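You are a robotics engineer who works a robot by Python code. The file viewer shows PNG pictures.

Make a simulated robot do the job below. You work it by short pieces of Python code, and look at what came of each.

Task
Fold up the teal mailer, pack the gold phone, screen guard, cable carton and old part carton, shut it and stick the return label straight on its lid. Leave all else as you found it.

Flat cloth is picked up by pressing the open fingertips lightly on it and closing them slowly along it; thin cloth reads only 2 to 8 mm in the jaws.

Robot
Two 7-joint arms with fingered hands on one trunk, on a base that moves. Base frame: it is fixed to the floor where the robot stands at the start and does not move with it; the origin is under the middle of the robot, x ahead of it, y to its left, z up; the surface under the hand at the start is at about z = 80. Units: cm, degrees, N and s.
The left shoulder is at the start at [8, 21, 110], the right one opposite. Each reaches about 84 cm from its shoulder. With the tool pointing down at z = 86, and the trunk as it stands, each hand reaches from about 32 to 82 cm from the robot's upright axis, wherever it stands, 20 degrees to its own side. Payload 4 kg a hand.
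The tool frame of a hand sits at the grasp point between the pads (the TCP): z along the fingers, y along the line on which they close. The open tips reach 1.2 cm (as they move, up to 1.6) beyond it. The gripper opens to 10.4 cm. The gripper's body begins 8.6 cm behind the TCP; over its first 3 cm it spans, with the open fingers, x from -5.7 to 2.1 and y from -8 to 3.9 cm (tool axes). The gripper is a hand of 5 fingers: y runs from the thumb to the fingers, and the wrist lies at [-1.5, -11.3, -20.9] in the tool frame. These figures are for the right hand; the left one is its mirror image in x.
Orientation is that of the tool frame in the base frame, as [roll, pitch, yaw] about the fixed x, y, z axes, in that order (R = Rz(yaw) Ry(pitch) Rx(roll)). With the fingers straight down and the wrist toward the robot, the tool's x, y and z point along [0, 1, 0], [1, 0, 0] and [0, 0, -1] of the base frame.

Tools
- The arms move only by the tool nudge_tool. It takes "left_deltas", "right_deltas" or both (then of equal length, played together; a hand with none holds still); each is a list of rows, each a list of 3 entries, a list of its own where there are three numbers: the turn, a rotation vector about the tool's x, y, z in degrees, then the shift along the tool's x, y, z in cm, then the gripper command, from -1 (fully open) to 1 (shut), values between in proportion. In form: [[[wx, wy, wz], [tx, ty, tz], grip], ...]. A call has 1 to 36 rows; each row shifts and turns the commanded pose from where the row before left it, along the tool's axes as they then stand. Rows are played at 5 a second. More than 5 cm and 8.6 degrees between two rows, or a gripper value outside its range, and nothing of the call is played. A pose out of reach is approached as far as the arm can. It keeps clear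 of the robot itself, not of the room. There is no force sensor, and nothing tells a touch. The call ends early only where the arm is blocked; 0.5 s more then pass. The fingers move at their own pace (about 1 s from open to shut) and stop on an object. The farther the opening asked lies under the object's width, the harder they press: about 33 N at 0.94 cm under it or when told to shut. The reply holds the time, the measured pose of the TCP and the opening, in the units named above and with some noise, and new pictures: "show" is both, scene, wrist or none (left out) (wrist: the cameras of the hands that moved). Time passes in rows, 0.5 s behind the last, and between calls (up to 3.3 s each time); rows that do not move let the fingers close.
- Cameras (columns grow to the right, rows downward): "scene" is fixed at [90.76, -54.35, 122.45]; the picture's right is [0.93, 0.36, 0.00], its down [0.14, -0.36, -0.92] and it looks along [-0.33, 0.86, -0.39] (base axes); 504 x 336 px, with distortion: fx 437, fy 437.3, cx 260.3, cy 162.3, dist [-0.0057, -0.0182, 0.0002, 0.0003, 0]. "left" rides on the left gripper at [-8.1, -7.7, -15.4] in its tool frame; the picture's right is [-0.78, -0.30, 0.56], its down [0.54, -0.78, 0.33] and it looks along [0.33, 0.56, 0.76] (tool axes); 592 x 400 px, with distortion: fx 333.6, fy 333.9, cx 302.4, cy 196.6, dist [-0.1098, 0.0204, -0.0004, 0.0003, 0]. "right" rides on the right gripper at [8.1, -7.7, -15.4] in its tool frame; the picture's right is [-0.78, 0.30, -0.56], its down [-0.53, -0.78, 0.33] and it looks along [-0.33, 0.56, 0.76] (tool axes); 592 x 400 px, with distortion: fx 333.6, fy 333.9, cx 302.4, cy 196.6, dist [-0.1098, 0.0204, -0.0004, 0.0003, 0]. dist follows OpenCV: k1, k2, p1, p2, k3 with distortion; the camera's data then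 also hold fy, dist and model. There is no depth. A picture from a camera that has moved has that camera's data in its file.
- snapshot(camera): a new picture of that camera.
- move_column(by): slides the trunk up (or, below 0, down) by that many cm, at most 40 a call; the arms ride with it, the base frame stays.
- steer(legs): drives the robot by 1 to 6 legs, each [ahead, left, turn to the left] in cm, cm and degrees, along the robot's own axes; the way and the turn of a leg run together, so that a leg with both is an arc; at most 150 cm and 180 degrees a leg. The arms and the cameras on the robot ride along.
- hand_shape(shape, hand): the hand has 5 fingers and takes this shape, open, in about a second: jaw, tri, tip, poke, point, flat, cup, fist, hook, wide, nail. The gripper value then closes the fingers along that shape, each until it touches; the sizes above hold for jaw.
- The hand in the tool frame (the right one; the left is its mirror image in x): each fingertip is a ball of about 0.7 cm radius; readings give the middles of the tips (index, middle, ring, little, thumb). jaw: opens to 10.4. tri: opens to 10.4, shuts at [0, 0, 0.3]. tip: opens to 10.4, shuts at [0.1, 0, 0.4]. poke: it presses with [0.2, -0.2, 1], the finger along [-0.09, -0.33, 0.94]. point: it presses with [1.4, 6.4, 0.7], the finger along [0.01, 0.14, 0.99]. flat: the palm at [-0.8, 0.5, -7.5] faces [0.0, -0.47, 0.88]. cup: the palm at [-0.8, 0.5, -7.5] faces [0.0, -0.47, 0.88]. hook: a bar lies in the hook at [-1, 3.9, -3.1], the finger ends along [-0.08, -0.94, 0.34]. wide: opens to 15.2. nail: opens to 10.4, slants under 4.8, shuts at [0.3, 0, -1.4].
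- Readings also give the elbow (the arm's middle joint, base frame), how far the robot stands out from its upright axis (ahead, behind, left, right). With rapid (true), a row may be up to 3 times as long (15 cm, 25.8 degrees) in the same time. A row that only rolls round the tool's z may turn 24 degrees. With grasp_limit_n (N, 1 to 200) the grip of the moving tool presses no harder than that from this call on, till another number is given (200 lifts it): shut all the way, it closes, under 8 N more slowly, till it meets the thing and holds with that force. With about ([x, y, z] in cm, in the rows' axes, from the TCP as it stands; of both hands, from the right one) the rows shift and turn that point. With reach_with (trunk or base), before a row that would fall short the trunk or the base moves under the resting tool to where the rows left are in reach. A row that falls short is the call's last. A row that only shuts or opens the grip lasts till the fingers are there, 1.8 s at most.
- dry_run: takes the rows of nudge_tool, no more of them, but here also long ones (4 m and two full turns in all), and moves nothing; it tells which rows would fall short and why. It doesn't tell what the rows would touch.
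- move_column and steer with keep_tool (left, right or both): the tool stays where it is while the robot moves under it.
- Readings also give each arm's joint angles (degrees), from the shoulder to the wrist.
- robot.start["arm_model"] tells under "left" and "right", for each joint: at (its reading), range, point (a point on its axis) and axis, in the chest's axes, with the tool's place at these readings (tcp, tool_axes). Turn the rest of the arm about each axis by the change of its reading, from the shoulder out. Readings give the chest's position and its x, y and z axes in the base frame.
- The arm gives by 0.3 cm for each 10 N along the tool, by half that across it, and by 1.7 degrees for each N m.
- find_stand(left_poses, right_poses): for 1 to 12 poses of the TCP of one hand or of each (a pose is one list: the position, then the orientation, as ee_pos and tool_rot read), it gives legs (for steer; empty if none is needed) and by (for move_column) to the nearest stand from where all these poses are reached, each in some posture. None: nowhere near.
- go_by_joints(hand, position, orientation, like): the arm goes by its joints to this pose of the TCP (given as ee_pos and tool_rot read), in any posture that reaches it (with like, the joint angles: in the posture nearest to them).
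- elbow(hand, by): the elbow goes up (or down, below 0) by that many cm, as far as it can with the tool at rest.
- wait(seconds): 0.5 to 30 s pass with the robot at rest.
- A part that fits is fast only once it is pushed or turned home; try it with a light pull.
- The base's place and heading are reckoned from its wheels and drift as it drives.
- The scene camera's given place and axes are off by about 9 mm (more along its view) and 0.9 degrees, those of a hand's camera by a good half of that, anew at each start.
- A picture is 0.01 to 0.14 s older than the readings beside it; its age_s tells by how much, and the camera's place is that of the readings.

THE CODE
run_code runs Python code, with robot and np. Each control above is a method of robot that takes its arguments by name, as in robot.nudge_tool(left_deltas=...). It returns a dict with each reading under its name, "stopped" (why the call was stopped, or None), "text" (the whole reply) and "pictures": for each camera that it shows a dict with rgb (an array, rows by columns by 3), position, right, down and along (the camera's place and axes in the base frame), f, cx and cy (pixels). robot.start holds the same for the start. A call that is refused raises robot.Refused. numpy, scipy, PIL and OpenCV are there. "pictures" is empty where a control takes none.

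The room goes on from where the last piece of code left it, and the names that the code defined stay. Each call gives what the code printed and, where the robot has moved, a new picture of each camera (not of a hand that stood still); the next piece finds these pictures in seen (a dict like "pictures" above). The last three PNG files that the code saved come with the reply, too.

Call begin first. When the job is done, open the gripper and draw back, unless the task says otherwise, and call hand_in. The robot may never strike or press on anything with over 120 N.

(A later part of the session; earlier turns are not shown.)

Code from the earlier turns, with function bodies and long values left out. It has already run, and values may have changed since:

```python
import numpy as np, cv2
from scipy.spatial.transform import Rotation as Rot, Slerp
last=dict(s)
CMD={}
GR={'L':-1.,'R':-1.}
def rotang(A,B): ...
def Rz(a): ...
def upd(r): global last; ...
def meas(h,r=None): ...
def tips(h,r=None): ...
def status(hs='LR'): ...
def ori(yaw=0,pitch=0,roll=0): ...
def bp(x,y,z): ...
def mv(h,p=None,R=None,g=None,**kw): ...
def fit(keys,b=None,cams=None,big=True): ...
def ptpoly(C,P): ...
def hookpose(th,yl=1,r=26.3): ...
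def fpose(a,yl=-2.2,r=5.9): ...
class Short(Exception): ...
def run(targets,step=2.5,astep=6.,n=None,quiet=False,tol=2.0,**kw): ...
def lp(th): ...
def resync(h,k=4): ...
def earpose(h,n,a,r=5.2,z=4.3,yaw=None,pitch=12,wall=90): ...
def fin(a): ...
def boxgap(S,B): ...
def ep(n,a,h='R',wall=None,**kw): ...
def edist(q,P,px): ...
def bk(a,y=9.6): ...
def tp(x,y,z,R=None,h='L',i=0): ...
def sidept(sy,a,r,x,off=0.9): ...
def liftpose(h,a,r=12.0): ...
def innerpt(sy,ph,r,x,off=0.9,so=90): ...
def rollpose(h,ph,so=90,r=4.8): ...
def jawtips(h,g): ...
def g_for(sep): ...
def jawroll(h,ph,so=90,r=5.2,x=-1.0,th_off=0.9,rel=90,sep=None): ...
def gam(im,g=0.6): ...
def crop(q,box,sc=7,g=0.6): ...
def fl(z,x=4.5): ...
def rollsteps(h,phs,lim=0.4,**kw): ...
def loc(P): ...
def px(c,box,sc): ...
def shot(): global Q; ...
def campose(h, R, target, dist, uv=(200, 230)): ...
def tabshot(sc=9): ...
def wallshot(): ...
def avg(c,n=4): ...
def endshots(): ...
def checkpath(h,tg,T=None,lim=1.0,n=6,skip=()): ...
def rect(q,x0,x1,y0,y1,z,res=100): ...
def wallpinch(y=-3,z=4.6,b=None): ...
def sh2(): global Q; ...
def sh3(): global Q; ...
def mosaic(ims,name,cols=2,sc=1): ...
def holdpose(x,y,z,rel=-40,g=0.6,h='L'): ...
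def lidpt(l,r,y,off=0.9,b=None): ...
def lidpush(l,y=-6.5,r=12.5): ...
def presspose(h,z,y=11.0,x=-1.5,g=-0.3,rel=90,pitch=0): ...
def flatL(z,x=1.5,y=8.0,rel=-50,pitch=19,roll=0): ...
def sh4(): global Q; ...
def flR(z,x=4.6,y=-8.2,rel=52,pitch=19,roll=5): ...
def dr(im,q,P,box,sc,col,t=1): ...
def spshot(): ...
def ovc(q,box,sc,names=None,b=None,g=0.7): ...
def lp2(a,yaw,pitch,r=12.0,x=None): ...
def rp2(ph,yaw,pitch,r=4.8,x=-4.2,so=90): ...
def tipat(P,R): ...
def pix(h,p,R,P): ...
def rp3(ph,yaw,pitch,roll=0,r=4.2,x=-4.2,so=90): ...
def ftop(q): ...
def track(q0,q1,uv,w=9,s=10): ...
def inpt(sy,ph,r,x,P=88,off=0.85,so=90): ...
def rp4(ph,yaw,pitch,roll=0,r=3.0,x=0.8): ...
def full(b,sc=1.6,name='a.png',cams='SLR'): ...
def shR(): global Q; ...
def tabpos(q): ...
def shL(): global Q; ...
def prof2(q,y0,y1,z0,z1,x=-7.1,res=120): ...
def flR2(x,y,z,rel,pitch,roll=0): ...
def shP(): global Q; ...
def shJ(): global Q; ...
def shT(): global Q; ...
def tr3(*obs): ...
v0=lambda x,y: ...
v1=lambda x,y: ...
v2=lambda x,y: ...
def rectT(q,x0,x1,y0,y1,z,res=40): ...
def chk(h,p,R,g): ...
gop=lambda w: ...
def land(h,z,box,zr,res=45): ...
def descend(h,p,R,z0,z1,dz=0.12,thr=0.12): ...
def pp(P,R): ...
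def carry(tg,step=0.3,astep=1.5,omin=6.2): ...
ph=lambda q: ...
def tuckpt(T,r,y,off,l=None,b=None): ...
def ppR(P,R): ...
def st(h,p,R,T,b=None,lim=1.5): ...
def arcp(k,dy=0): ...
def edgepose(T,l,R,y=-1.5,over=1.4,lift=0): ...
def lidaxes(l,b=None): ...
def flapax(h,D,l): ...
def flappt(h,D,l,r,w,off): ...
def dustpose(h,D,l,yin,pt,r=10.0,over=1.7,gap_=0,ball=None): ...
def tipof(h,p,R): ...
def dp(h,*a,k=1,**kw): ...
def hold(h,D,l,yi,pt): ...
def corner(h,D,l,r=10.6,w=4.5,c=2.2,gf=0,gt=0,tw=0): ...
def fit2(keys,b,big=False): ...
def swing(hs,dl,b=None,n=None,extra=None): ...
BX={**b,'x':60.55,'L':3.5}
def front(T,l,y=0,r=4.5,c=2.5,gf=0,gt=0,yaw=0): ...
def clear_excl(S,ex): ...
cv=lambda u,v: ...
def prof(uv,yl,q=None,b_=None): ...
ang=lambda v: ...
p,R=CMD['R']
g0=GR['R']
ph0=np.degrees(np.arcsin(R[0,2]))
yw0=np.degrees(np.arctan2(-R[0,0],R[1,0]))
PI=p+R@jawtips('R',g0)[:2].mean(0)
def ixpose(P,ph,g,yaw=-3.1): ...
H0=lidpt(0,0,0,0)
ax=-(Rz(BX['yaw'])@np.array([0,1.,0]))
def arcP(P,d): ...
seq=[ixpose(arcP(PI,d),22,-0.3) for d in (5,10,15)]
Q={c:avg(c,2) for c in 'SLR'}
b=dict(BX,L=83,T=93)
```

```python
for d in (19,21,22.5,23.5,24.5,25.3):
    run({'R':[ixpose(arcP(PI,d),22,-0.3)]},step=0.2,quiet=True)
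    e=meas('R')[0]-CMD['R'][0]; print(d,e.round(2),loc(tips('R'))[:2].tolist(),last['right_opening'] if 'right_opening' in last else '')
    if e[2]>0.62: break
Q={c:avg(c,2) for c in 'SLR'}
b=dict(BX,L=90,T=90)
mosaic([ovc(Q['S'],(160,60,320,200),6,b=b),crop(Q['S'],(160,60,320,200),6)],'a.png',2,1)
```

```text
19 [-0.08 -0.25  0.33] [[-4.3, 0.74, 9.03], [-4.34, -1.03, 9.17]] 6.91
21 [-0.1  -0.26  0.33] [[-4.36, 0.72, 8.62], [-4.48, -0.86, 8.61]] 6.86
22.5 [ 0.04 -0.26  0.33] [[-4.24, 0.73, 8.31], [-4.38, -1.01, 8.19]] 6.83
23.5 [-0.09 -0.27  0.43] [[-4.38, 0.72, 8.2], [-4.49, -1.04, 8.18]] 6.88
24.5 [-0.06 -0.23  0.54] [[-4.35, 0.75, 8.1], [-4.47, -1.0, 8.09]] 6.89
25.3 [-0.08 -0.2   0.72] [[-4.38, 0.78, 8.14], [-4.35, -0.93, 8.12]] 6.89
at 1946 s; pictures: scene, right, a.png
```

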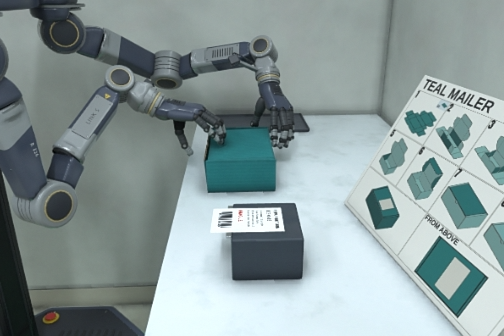

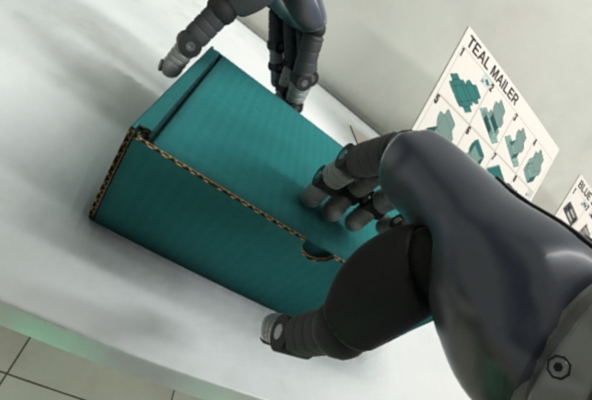

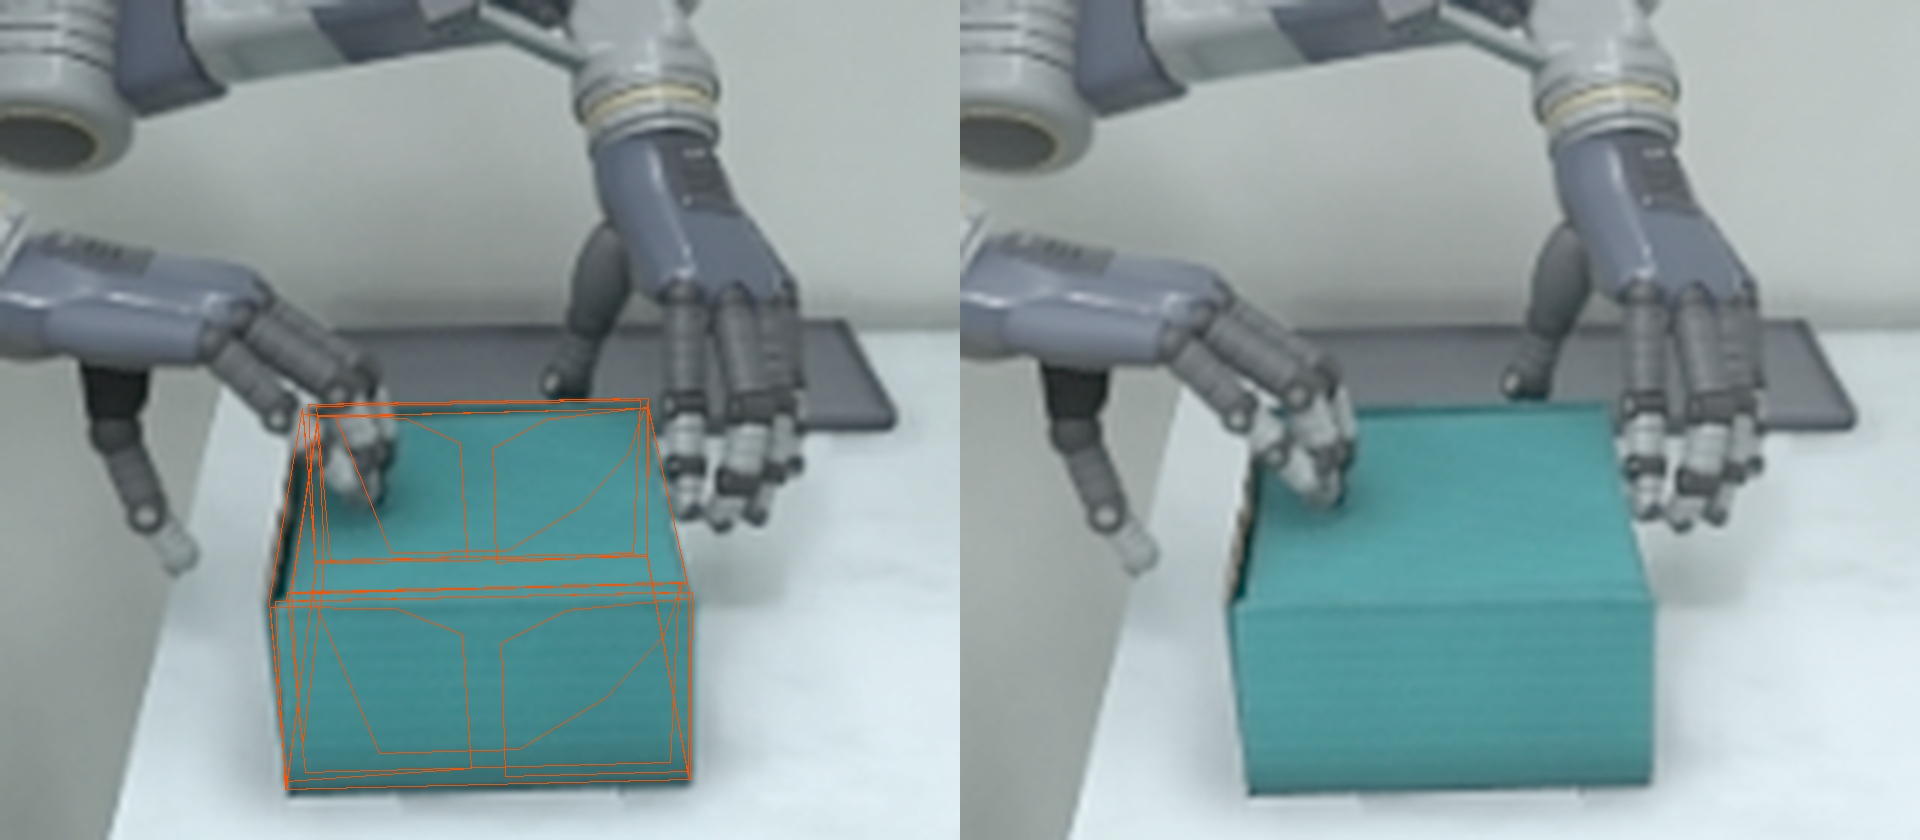

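```python
p,R=CMD['R']
mv('R',p+[0,0,1.5],R,step=0.2)
mv('R',p+[-1,0,7],R,step=1.0)
upd(robot.wait(seconds=3))
Q={c:avg(c,3) for c in 'SLR'}
mosaic([ovc(Q['S'],(160,90,320,200),6,b=b),crop(Q['S'],(160,90,320,200),6),crop(Q['R'],(0,50,480,400),2),crop(Q['L'],(200,0,592,400),2)],'a.png',2,1)
```

```text
R pos [52.27 11.71 87.96] err [-0.1  -0.06  0.14] aerr 0.2 open 6.85 j [-44, 20, -14, 109, -44, -90, 45] elb [ 22. -10.  83.]
R pos [51.36 11.54 93.56] err [-0.02 -0.23  0.24] aerr 0.3 open 6.85 j [-45, 28, -14, 112, -44, -100, 38] elb [25. -6. 85.]
at 1960 s; pictures: scene, right, a.png
```

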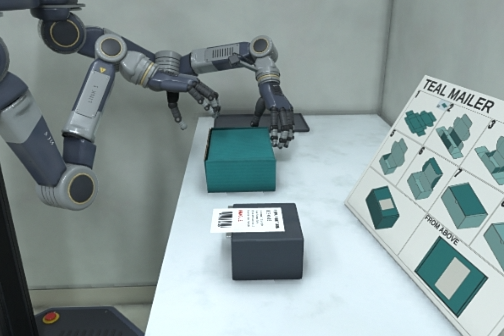

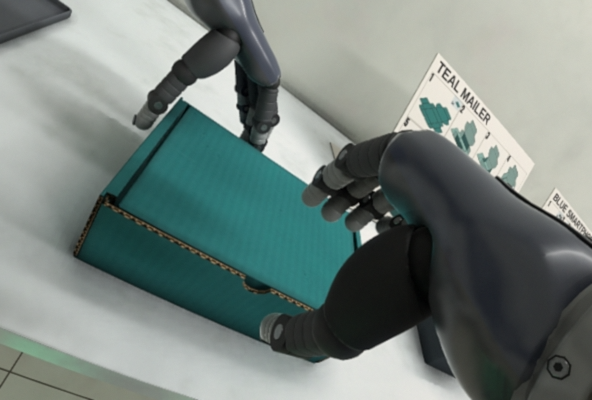

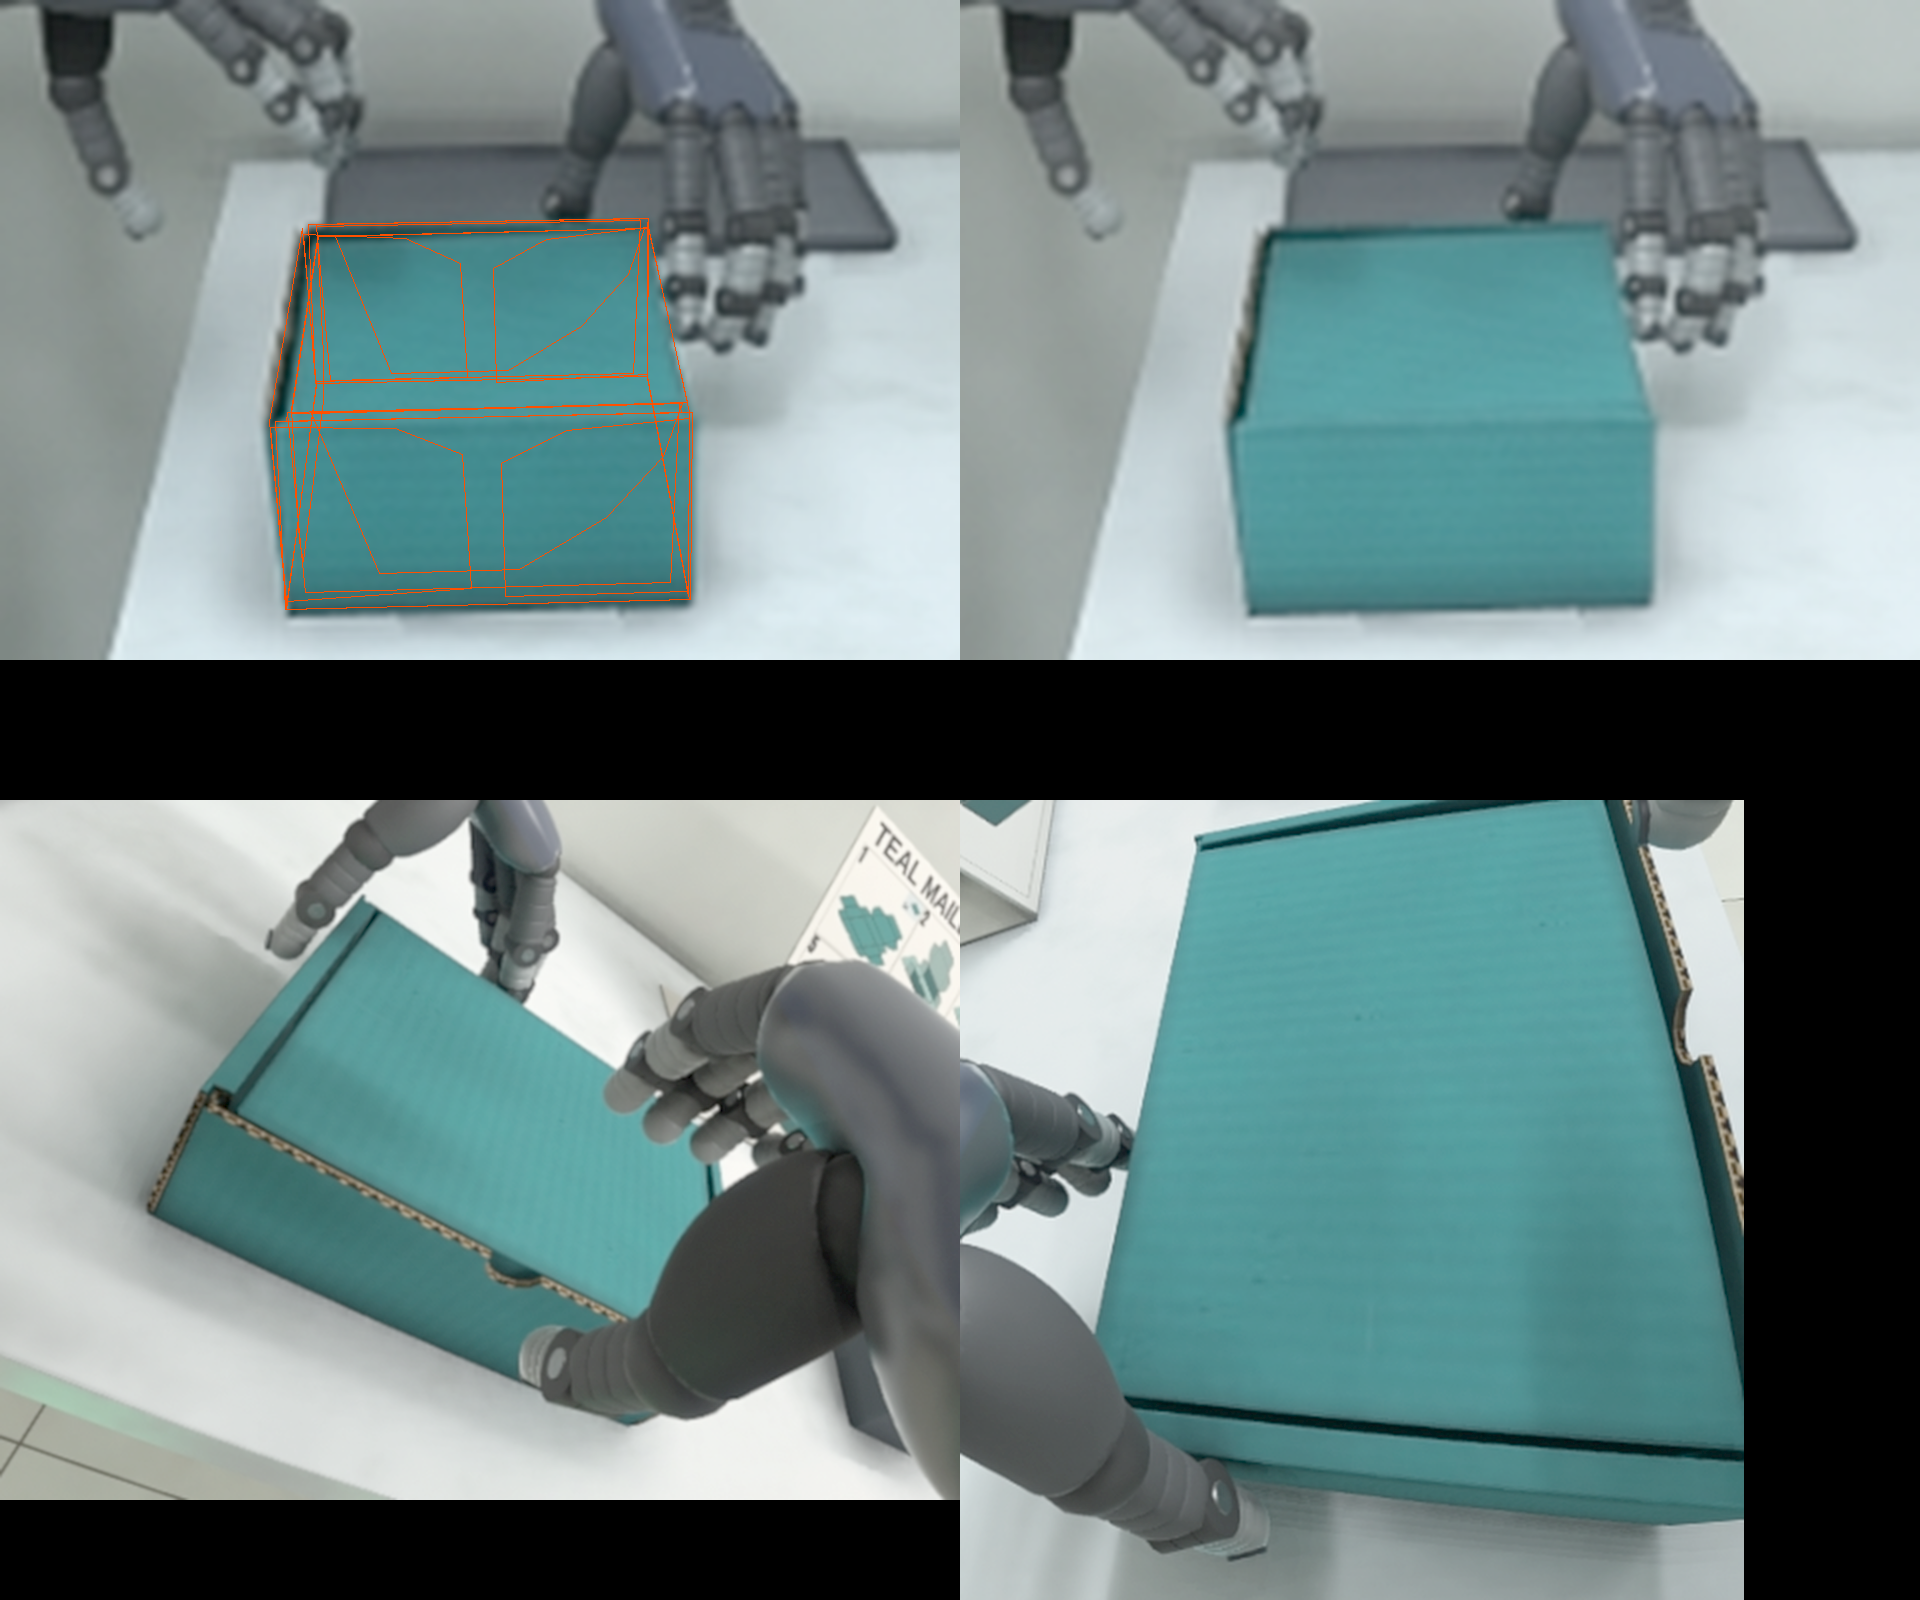

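```python
def thpose(P,ph,g,yaw=-0.3):
    R=ori(yaw,ph); return (np.array(P)-R@jawtips('R',g)[4],R,g)
print(loc(tips('L')))
yl=float(loc(tips('L'))[0][1])
run({'R':[thpose(bp(-10.5,yl,9),24,-0.3),thpose(bp(-10.0,yl,5.8),24,-0.3)]},step=0.8)
for xx in(-9.0,-8.6,-8.3,-8.0,-7.8):
    run({'R':[thpose(bp(xx,yl,5.8),24,-0.3)]},step=0.2,quiet=True)
    print(xx,(meas('R')[0]-CMD['R'][0]).round(2),loc(tips('R'))[4],loc(tips('L'))[0],last['left_opening'],last['right_opening'])
Q={c:avg(c,3) for c in 'SLR'}
mosaic([crop(Q['S'],(160,90,320,200),6),crop(Q['R'],(0,50,480,400),2),crop(Q['L'],(200,0,592,400),2)],'a.png',2,1)
```

```text
[[ 8.6   1.96  5.84]
 [10.07  2.62  5.33]
 [11.61  3.31  5.19]
 [13.21  4.59  6.62]
 [ 3.53 12.67  5.86]]
R pos [54.24 12.99 87.98] err [-0.   -0.17  0.12] aerr 0.4 open 6.85 j [-42, 21, -14, 106, -42, -85, 44] elb [ 22. -10.  83.]
-9.0 [-0.05 -0.27  0.16] [-9.2   1.68  5.87] [8.61 1.96 5.84] 9.71 6.85
-8.6 [-0.06 -0.2   0.15] [-8.8   1.76  5.86] [8.61 1.96 5.83] 9.71 6.85
-8.3 [-0.11 -0.08  0.19] [-8.56  1.87  5.91] [8.59 1.96 5.84] 9.71 6.86
-8.0 [-0.08 -0.11  0.15] [-8.23  1.84  5.87] [8.59 1.96 5.84] 9.71 6.85
-7.8 [-0.27 -0.19  0.25] [-8.28  1.69  6.06] [8.61 1.96 5.85] 9.72 6.58
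at 1976 s; pictures: scene, right, a.png
```

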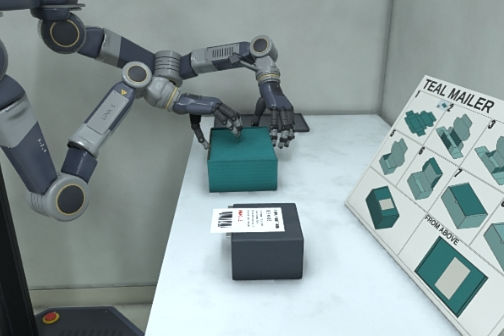

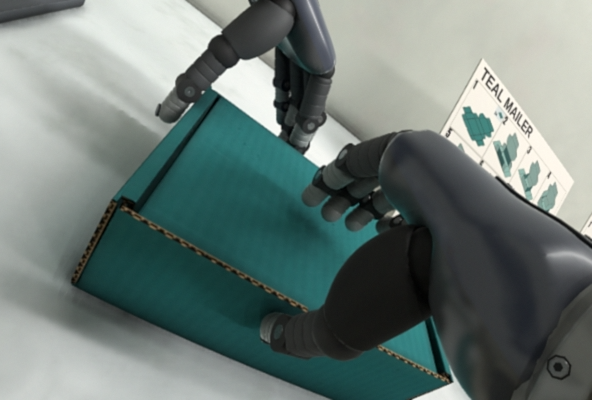

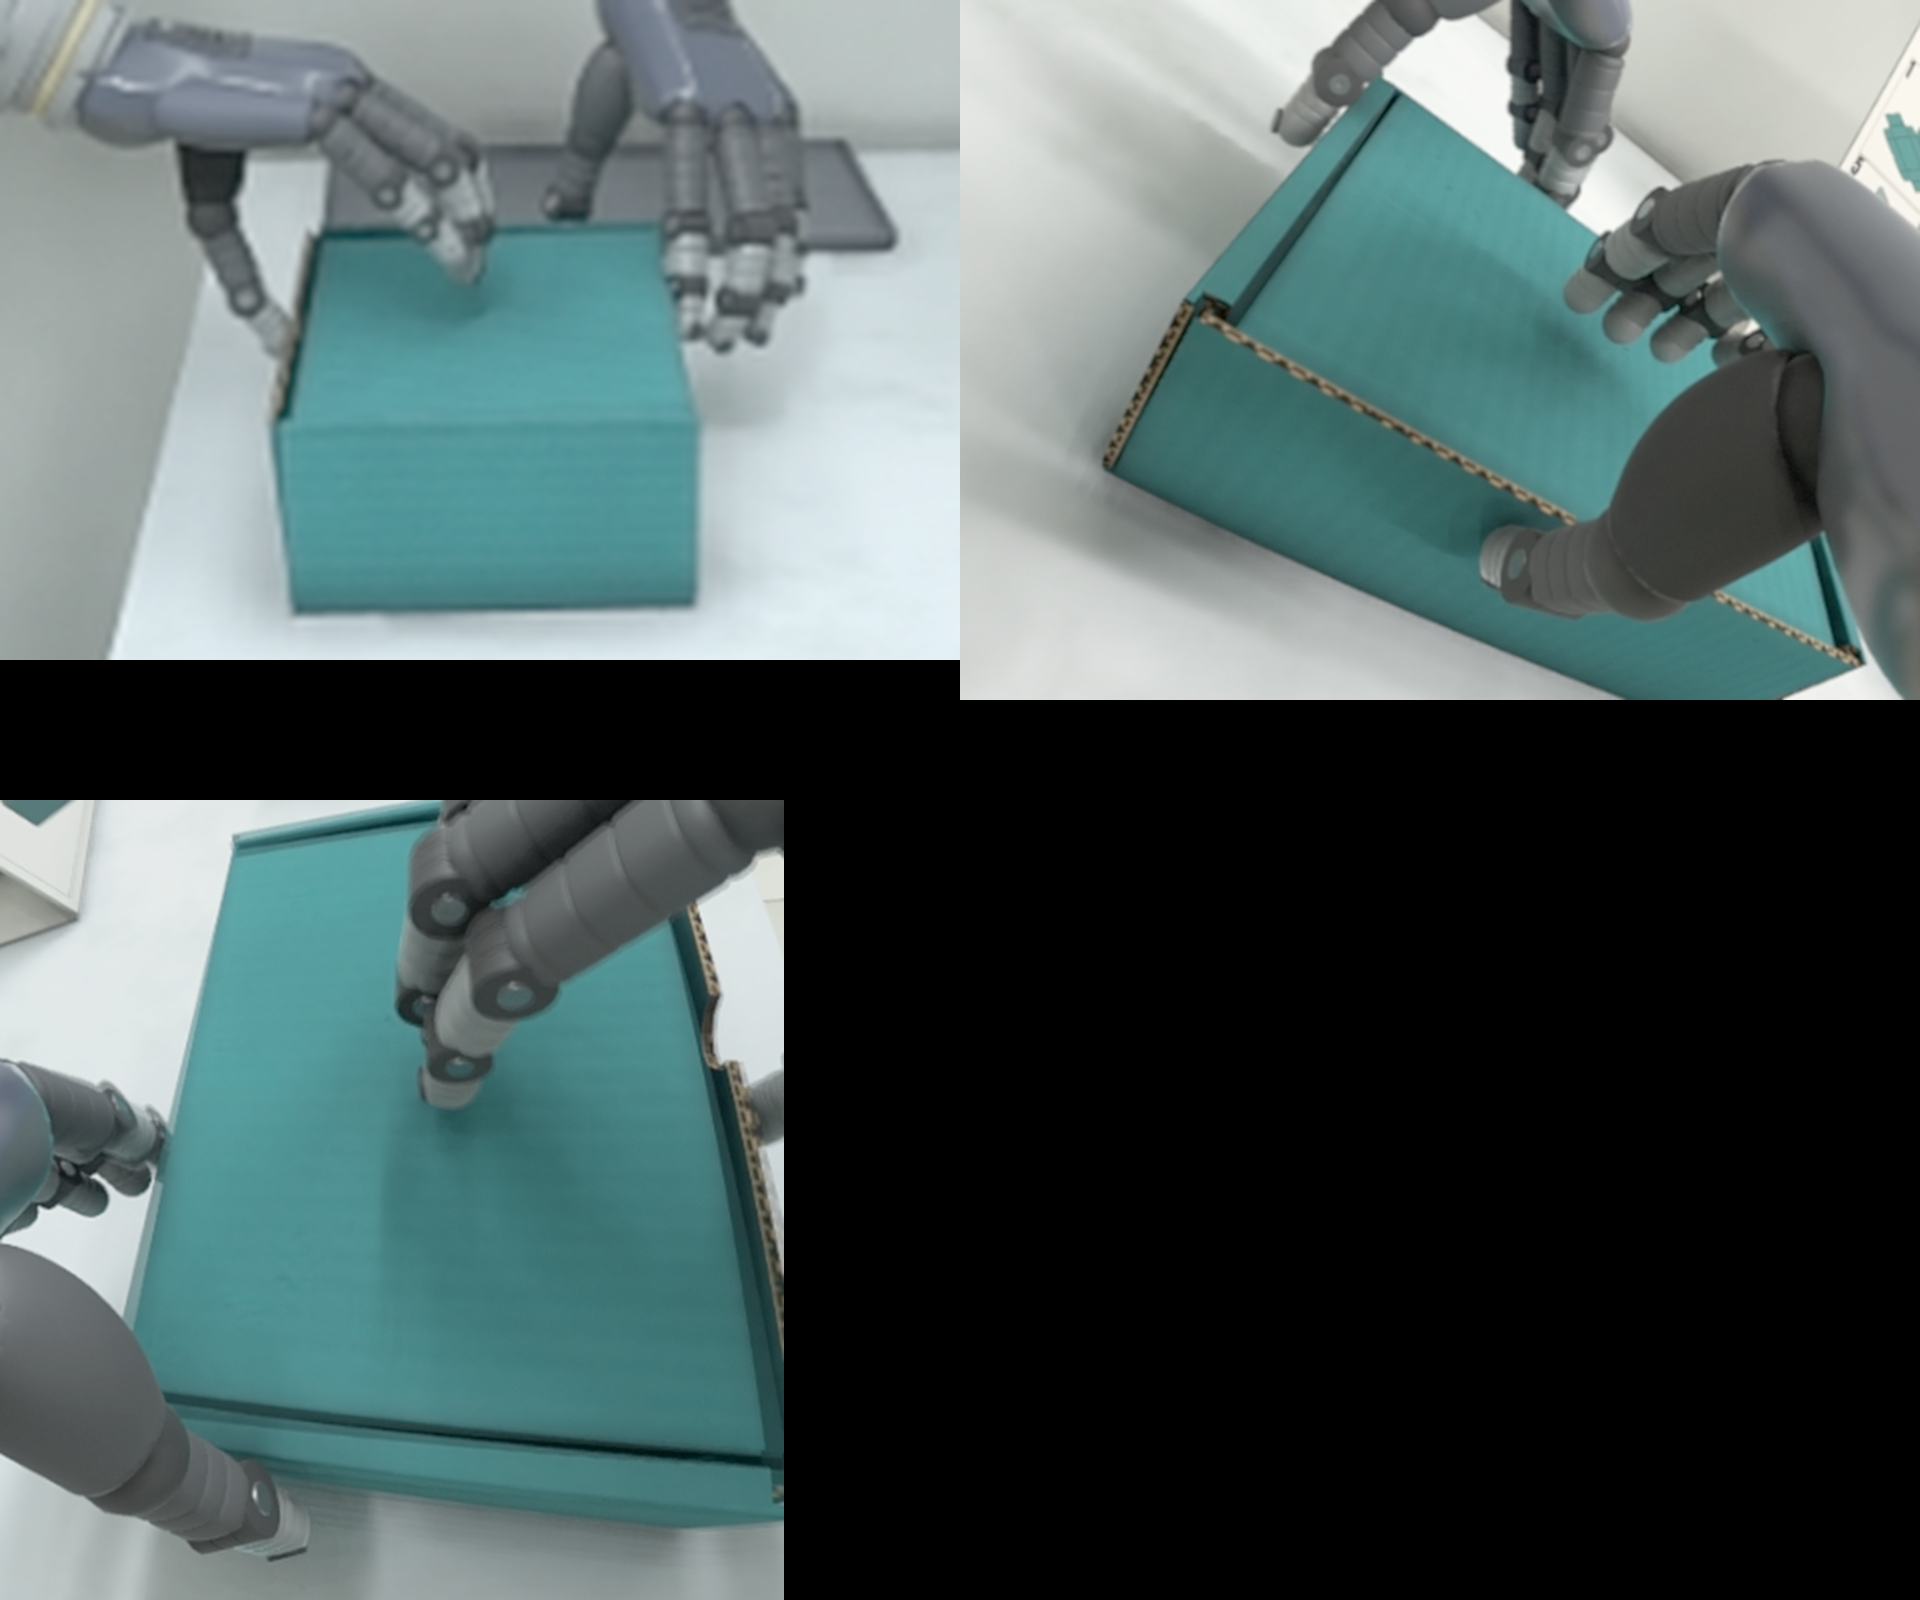

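```python
for xx in(-7.6,-7.4):
    run({'R':[thpose(bp(xx,yl,5.8),24,-0.3)]},step=0.2,quiet=True)
    print(xx,(meas('R')[0]-CMD['R'][0]).round(2),loc(tips('R'))[4],loc(tips('L'))[0],last['left_opening'],last['right_opening'])
upd(robot.wait(seconds=1))
q1=avg('L',2); s1=avg('S',2)
run({'R':[thpose(bp(-9.0,yl,5.8),24,-0.3)]},step=0.2,quiet=True)
run({'R':[thpose(bp(-11.5,yl,7),24,-0.3),thpose(bp(-12,yl,14),24,-0.3)]},step=0.8)
upd(robot.wait(seconds=1))
Q={c:avg(c,3) for c in 'SLR'}
mosaic([crop(s1,(170,100,310,200),6.5),crop(Q['S'],(170,100,310,200),6.5),crop(q1,(200,0,592,400),2),crop(Q['L'],(200,0,592,400),2)],'a.png',2,1)
```

```text
-7.6 [-0.08 -0.12  0.2 ] [-7.89  1.75  6.01] [8.3  2.62 5.71] 9.46 6.56
-7.4 [-0.23 -0.29  0.29] [-7.92  1.59  5.96] [8.3  2.63 5.71] 9.46 6.77
R pos [52.21 12.98 96.2 ] err [-0.03 -0.19  0.14] aerr 0.4 open 6.81 j [-45, 33, -14, 111, -42, -100, 35] elb [26. -5. 86.]
at 1995 s; pictures: scene, right, a.png
```

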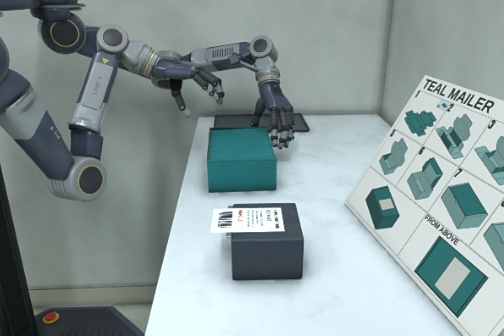

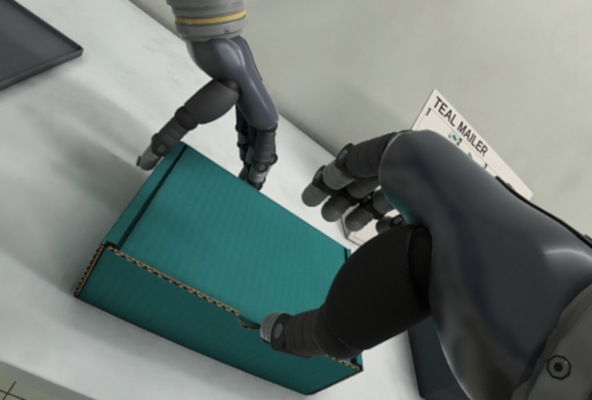

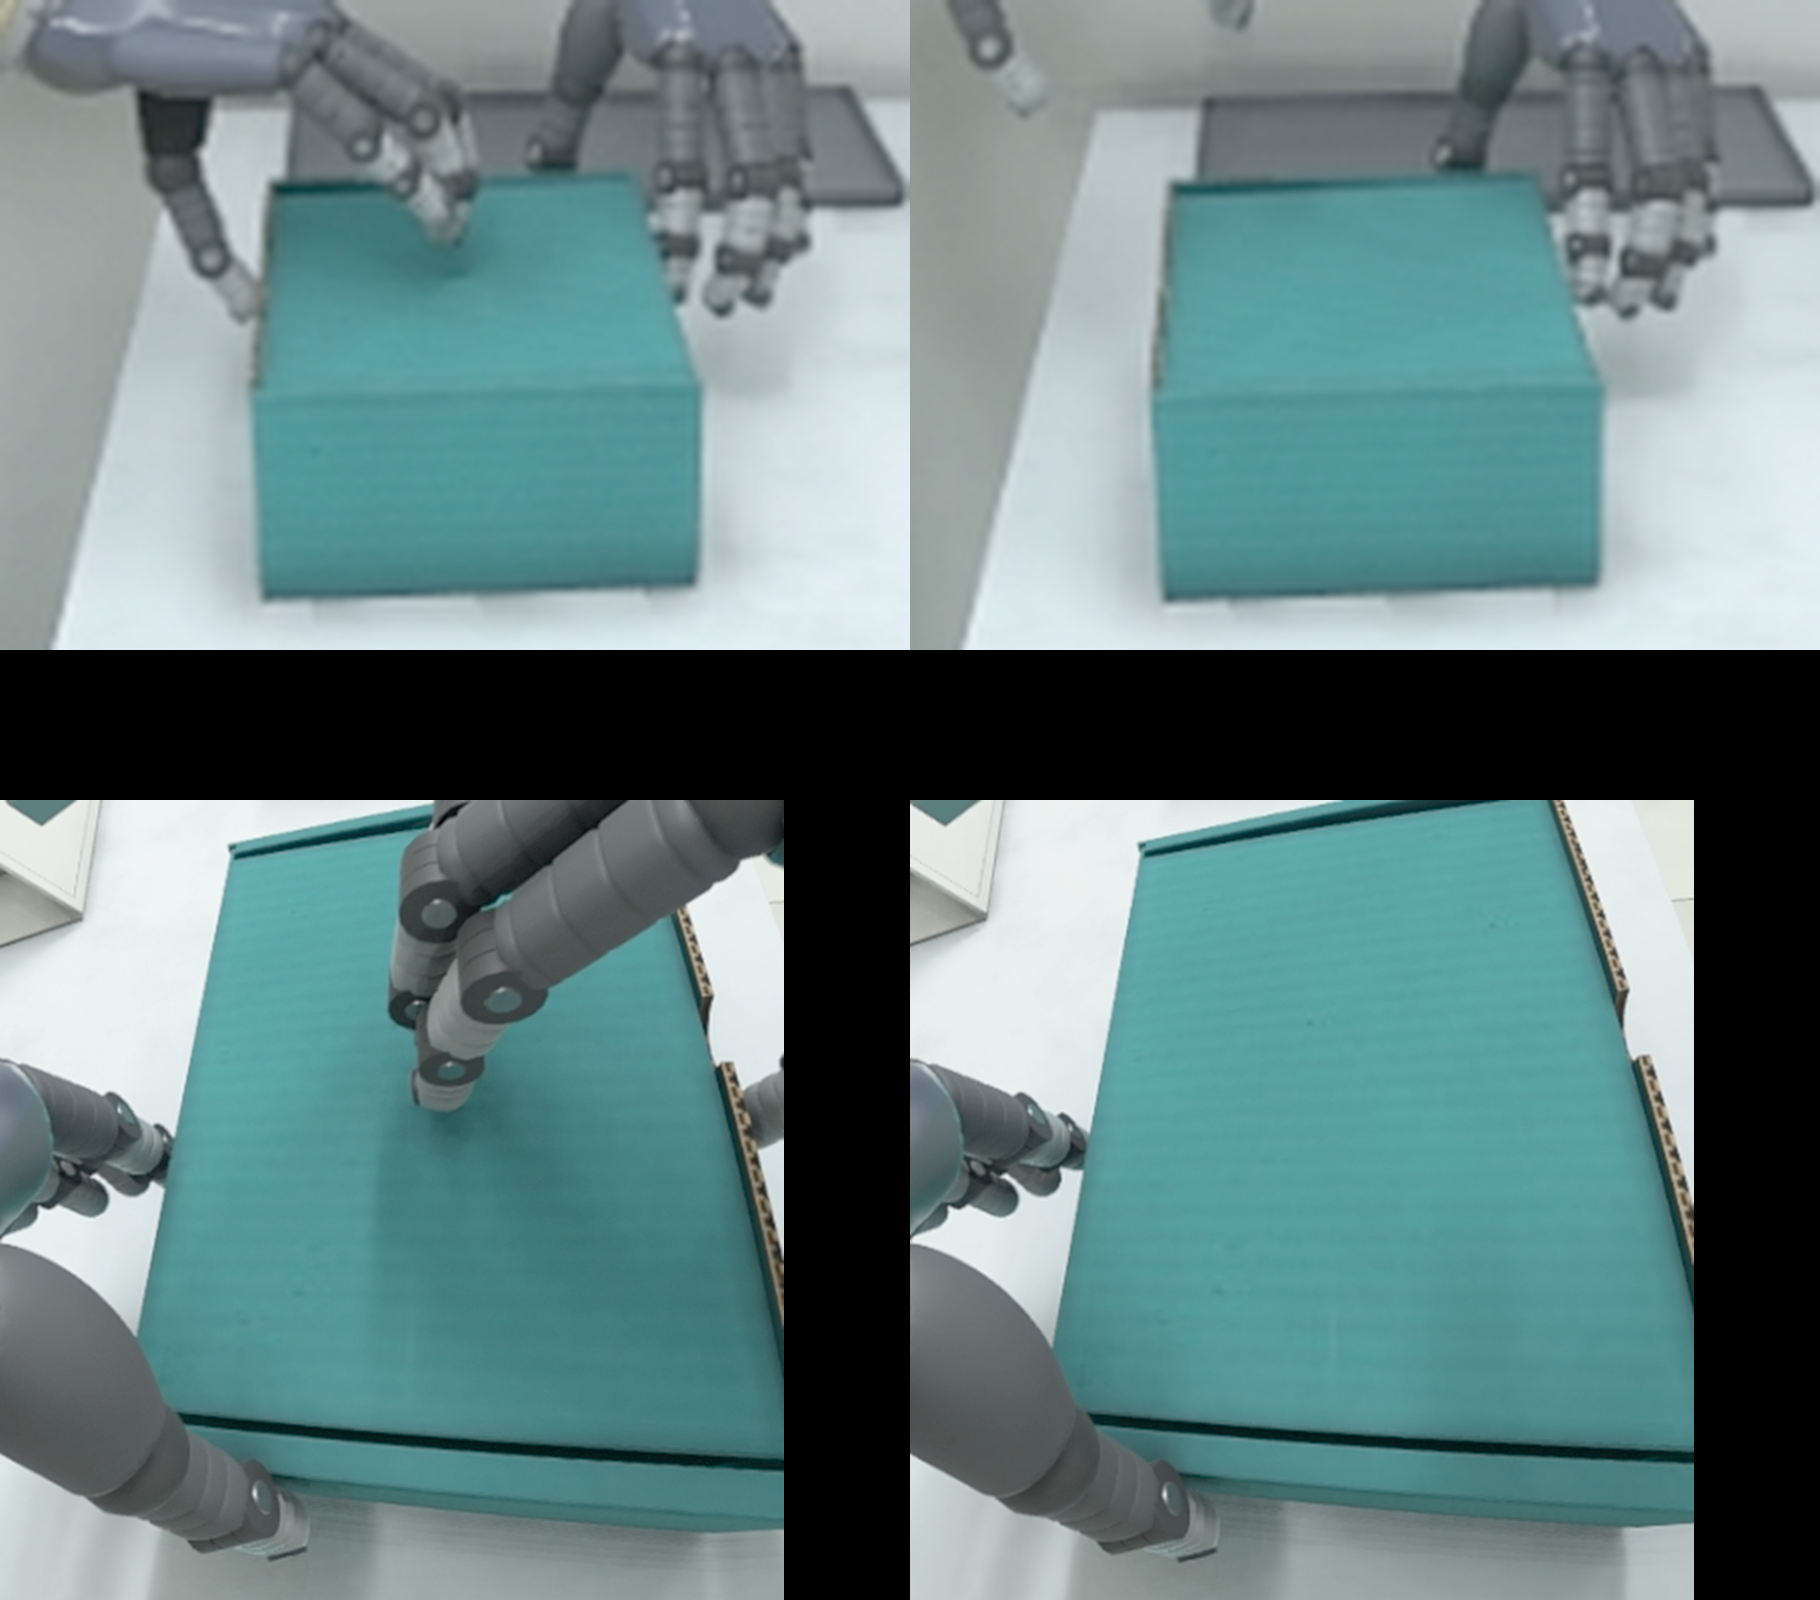

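```python
p,R=CMD['L']
run({'L':[(p+[1.5,1.5,0],R,None)]},step=0.4)
run({'L':[(p+[1.5,2.0,9],R,None),(np.array([58,30,99.]),ori(-35,15),None)]},step=1.8,astep=5)
upd(robot.wait(seconds=2))
Q={c:avg(c,3) for c in 'SLR'}
b=fit(['x','y','yaw'],dict(BX,B=90,F=90,L=90.5,T=90,yaw=1))
full(b,1.5)
mosaic([crop(Q['S'],(190,180,330,290),7,0.9),crop(Q['S'],(340,60,504,336),4,0.9)],'b.png',2,1)
```

```text
L pos [68.67 20.17 86.15] err [0.18 0.06 0.17] aerr 0.2 open 9.75 j [26, 70, -56, 48, 88, -83, -43] elb [ 40.  41. 101.]
L pos [57.93 30.15 99.1 ] err [-0.07  0.15  0.1 ] aerr 0.1 open 9.75 j [65, 62, -53, 109, 75, -79, -7] elb [25. 51. 97.]
fit 1805 {'x': 60.7, 'y': 11.3, 'yaw': 0.9}
at 2010 s; pictures: scene, left, a.png, b.png
```

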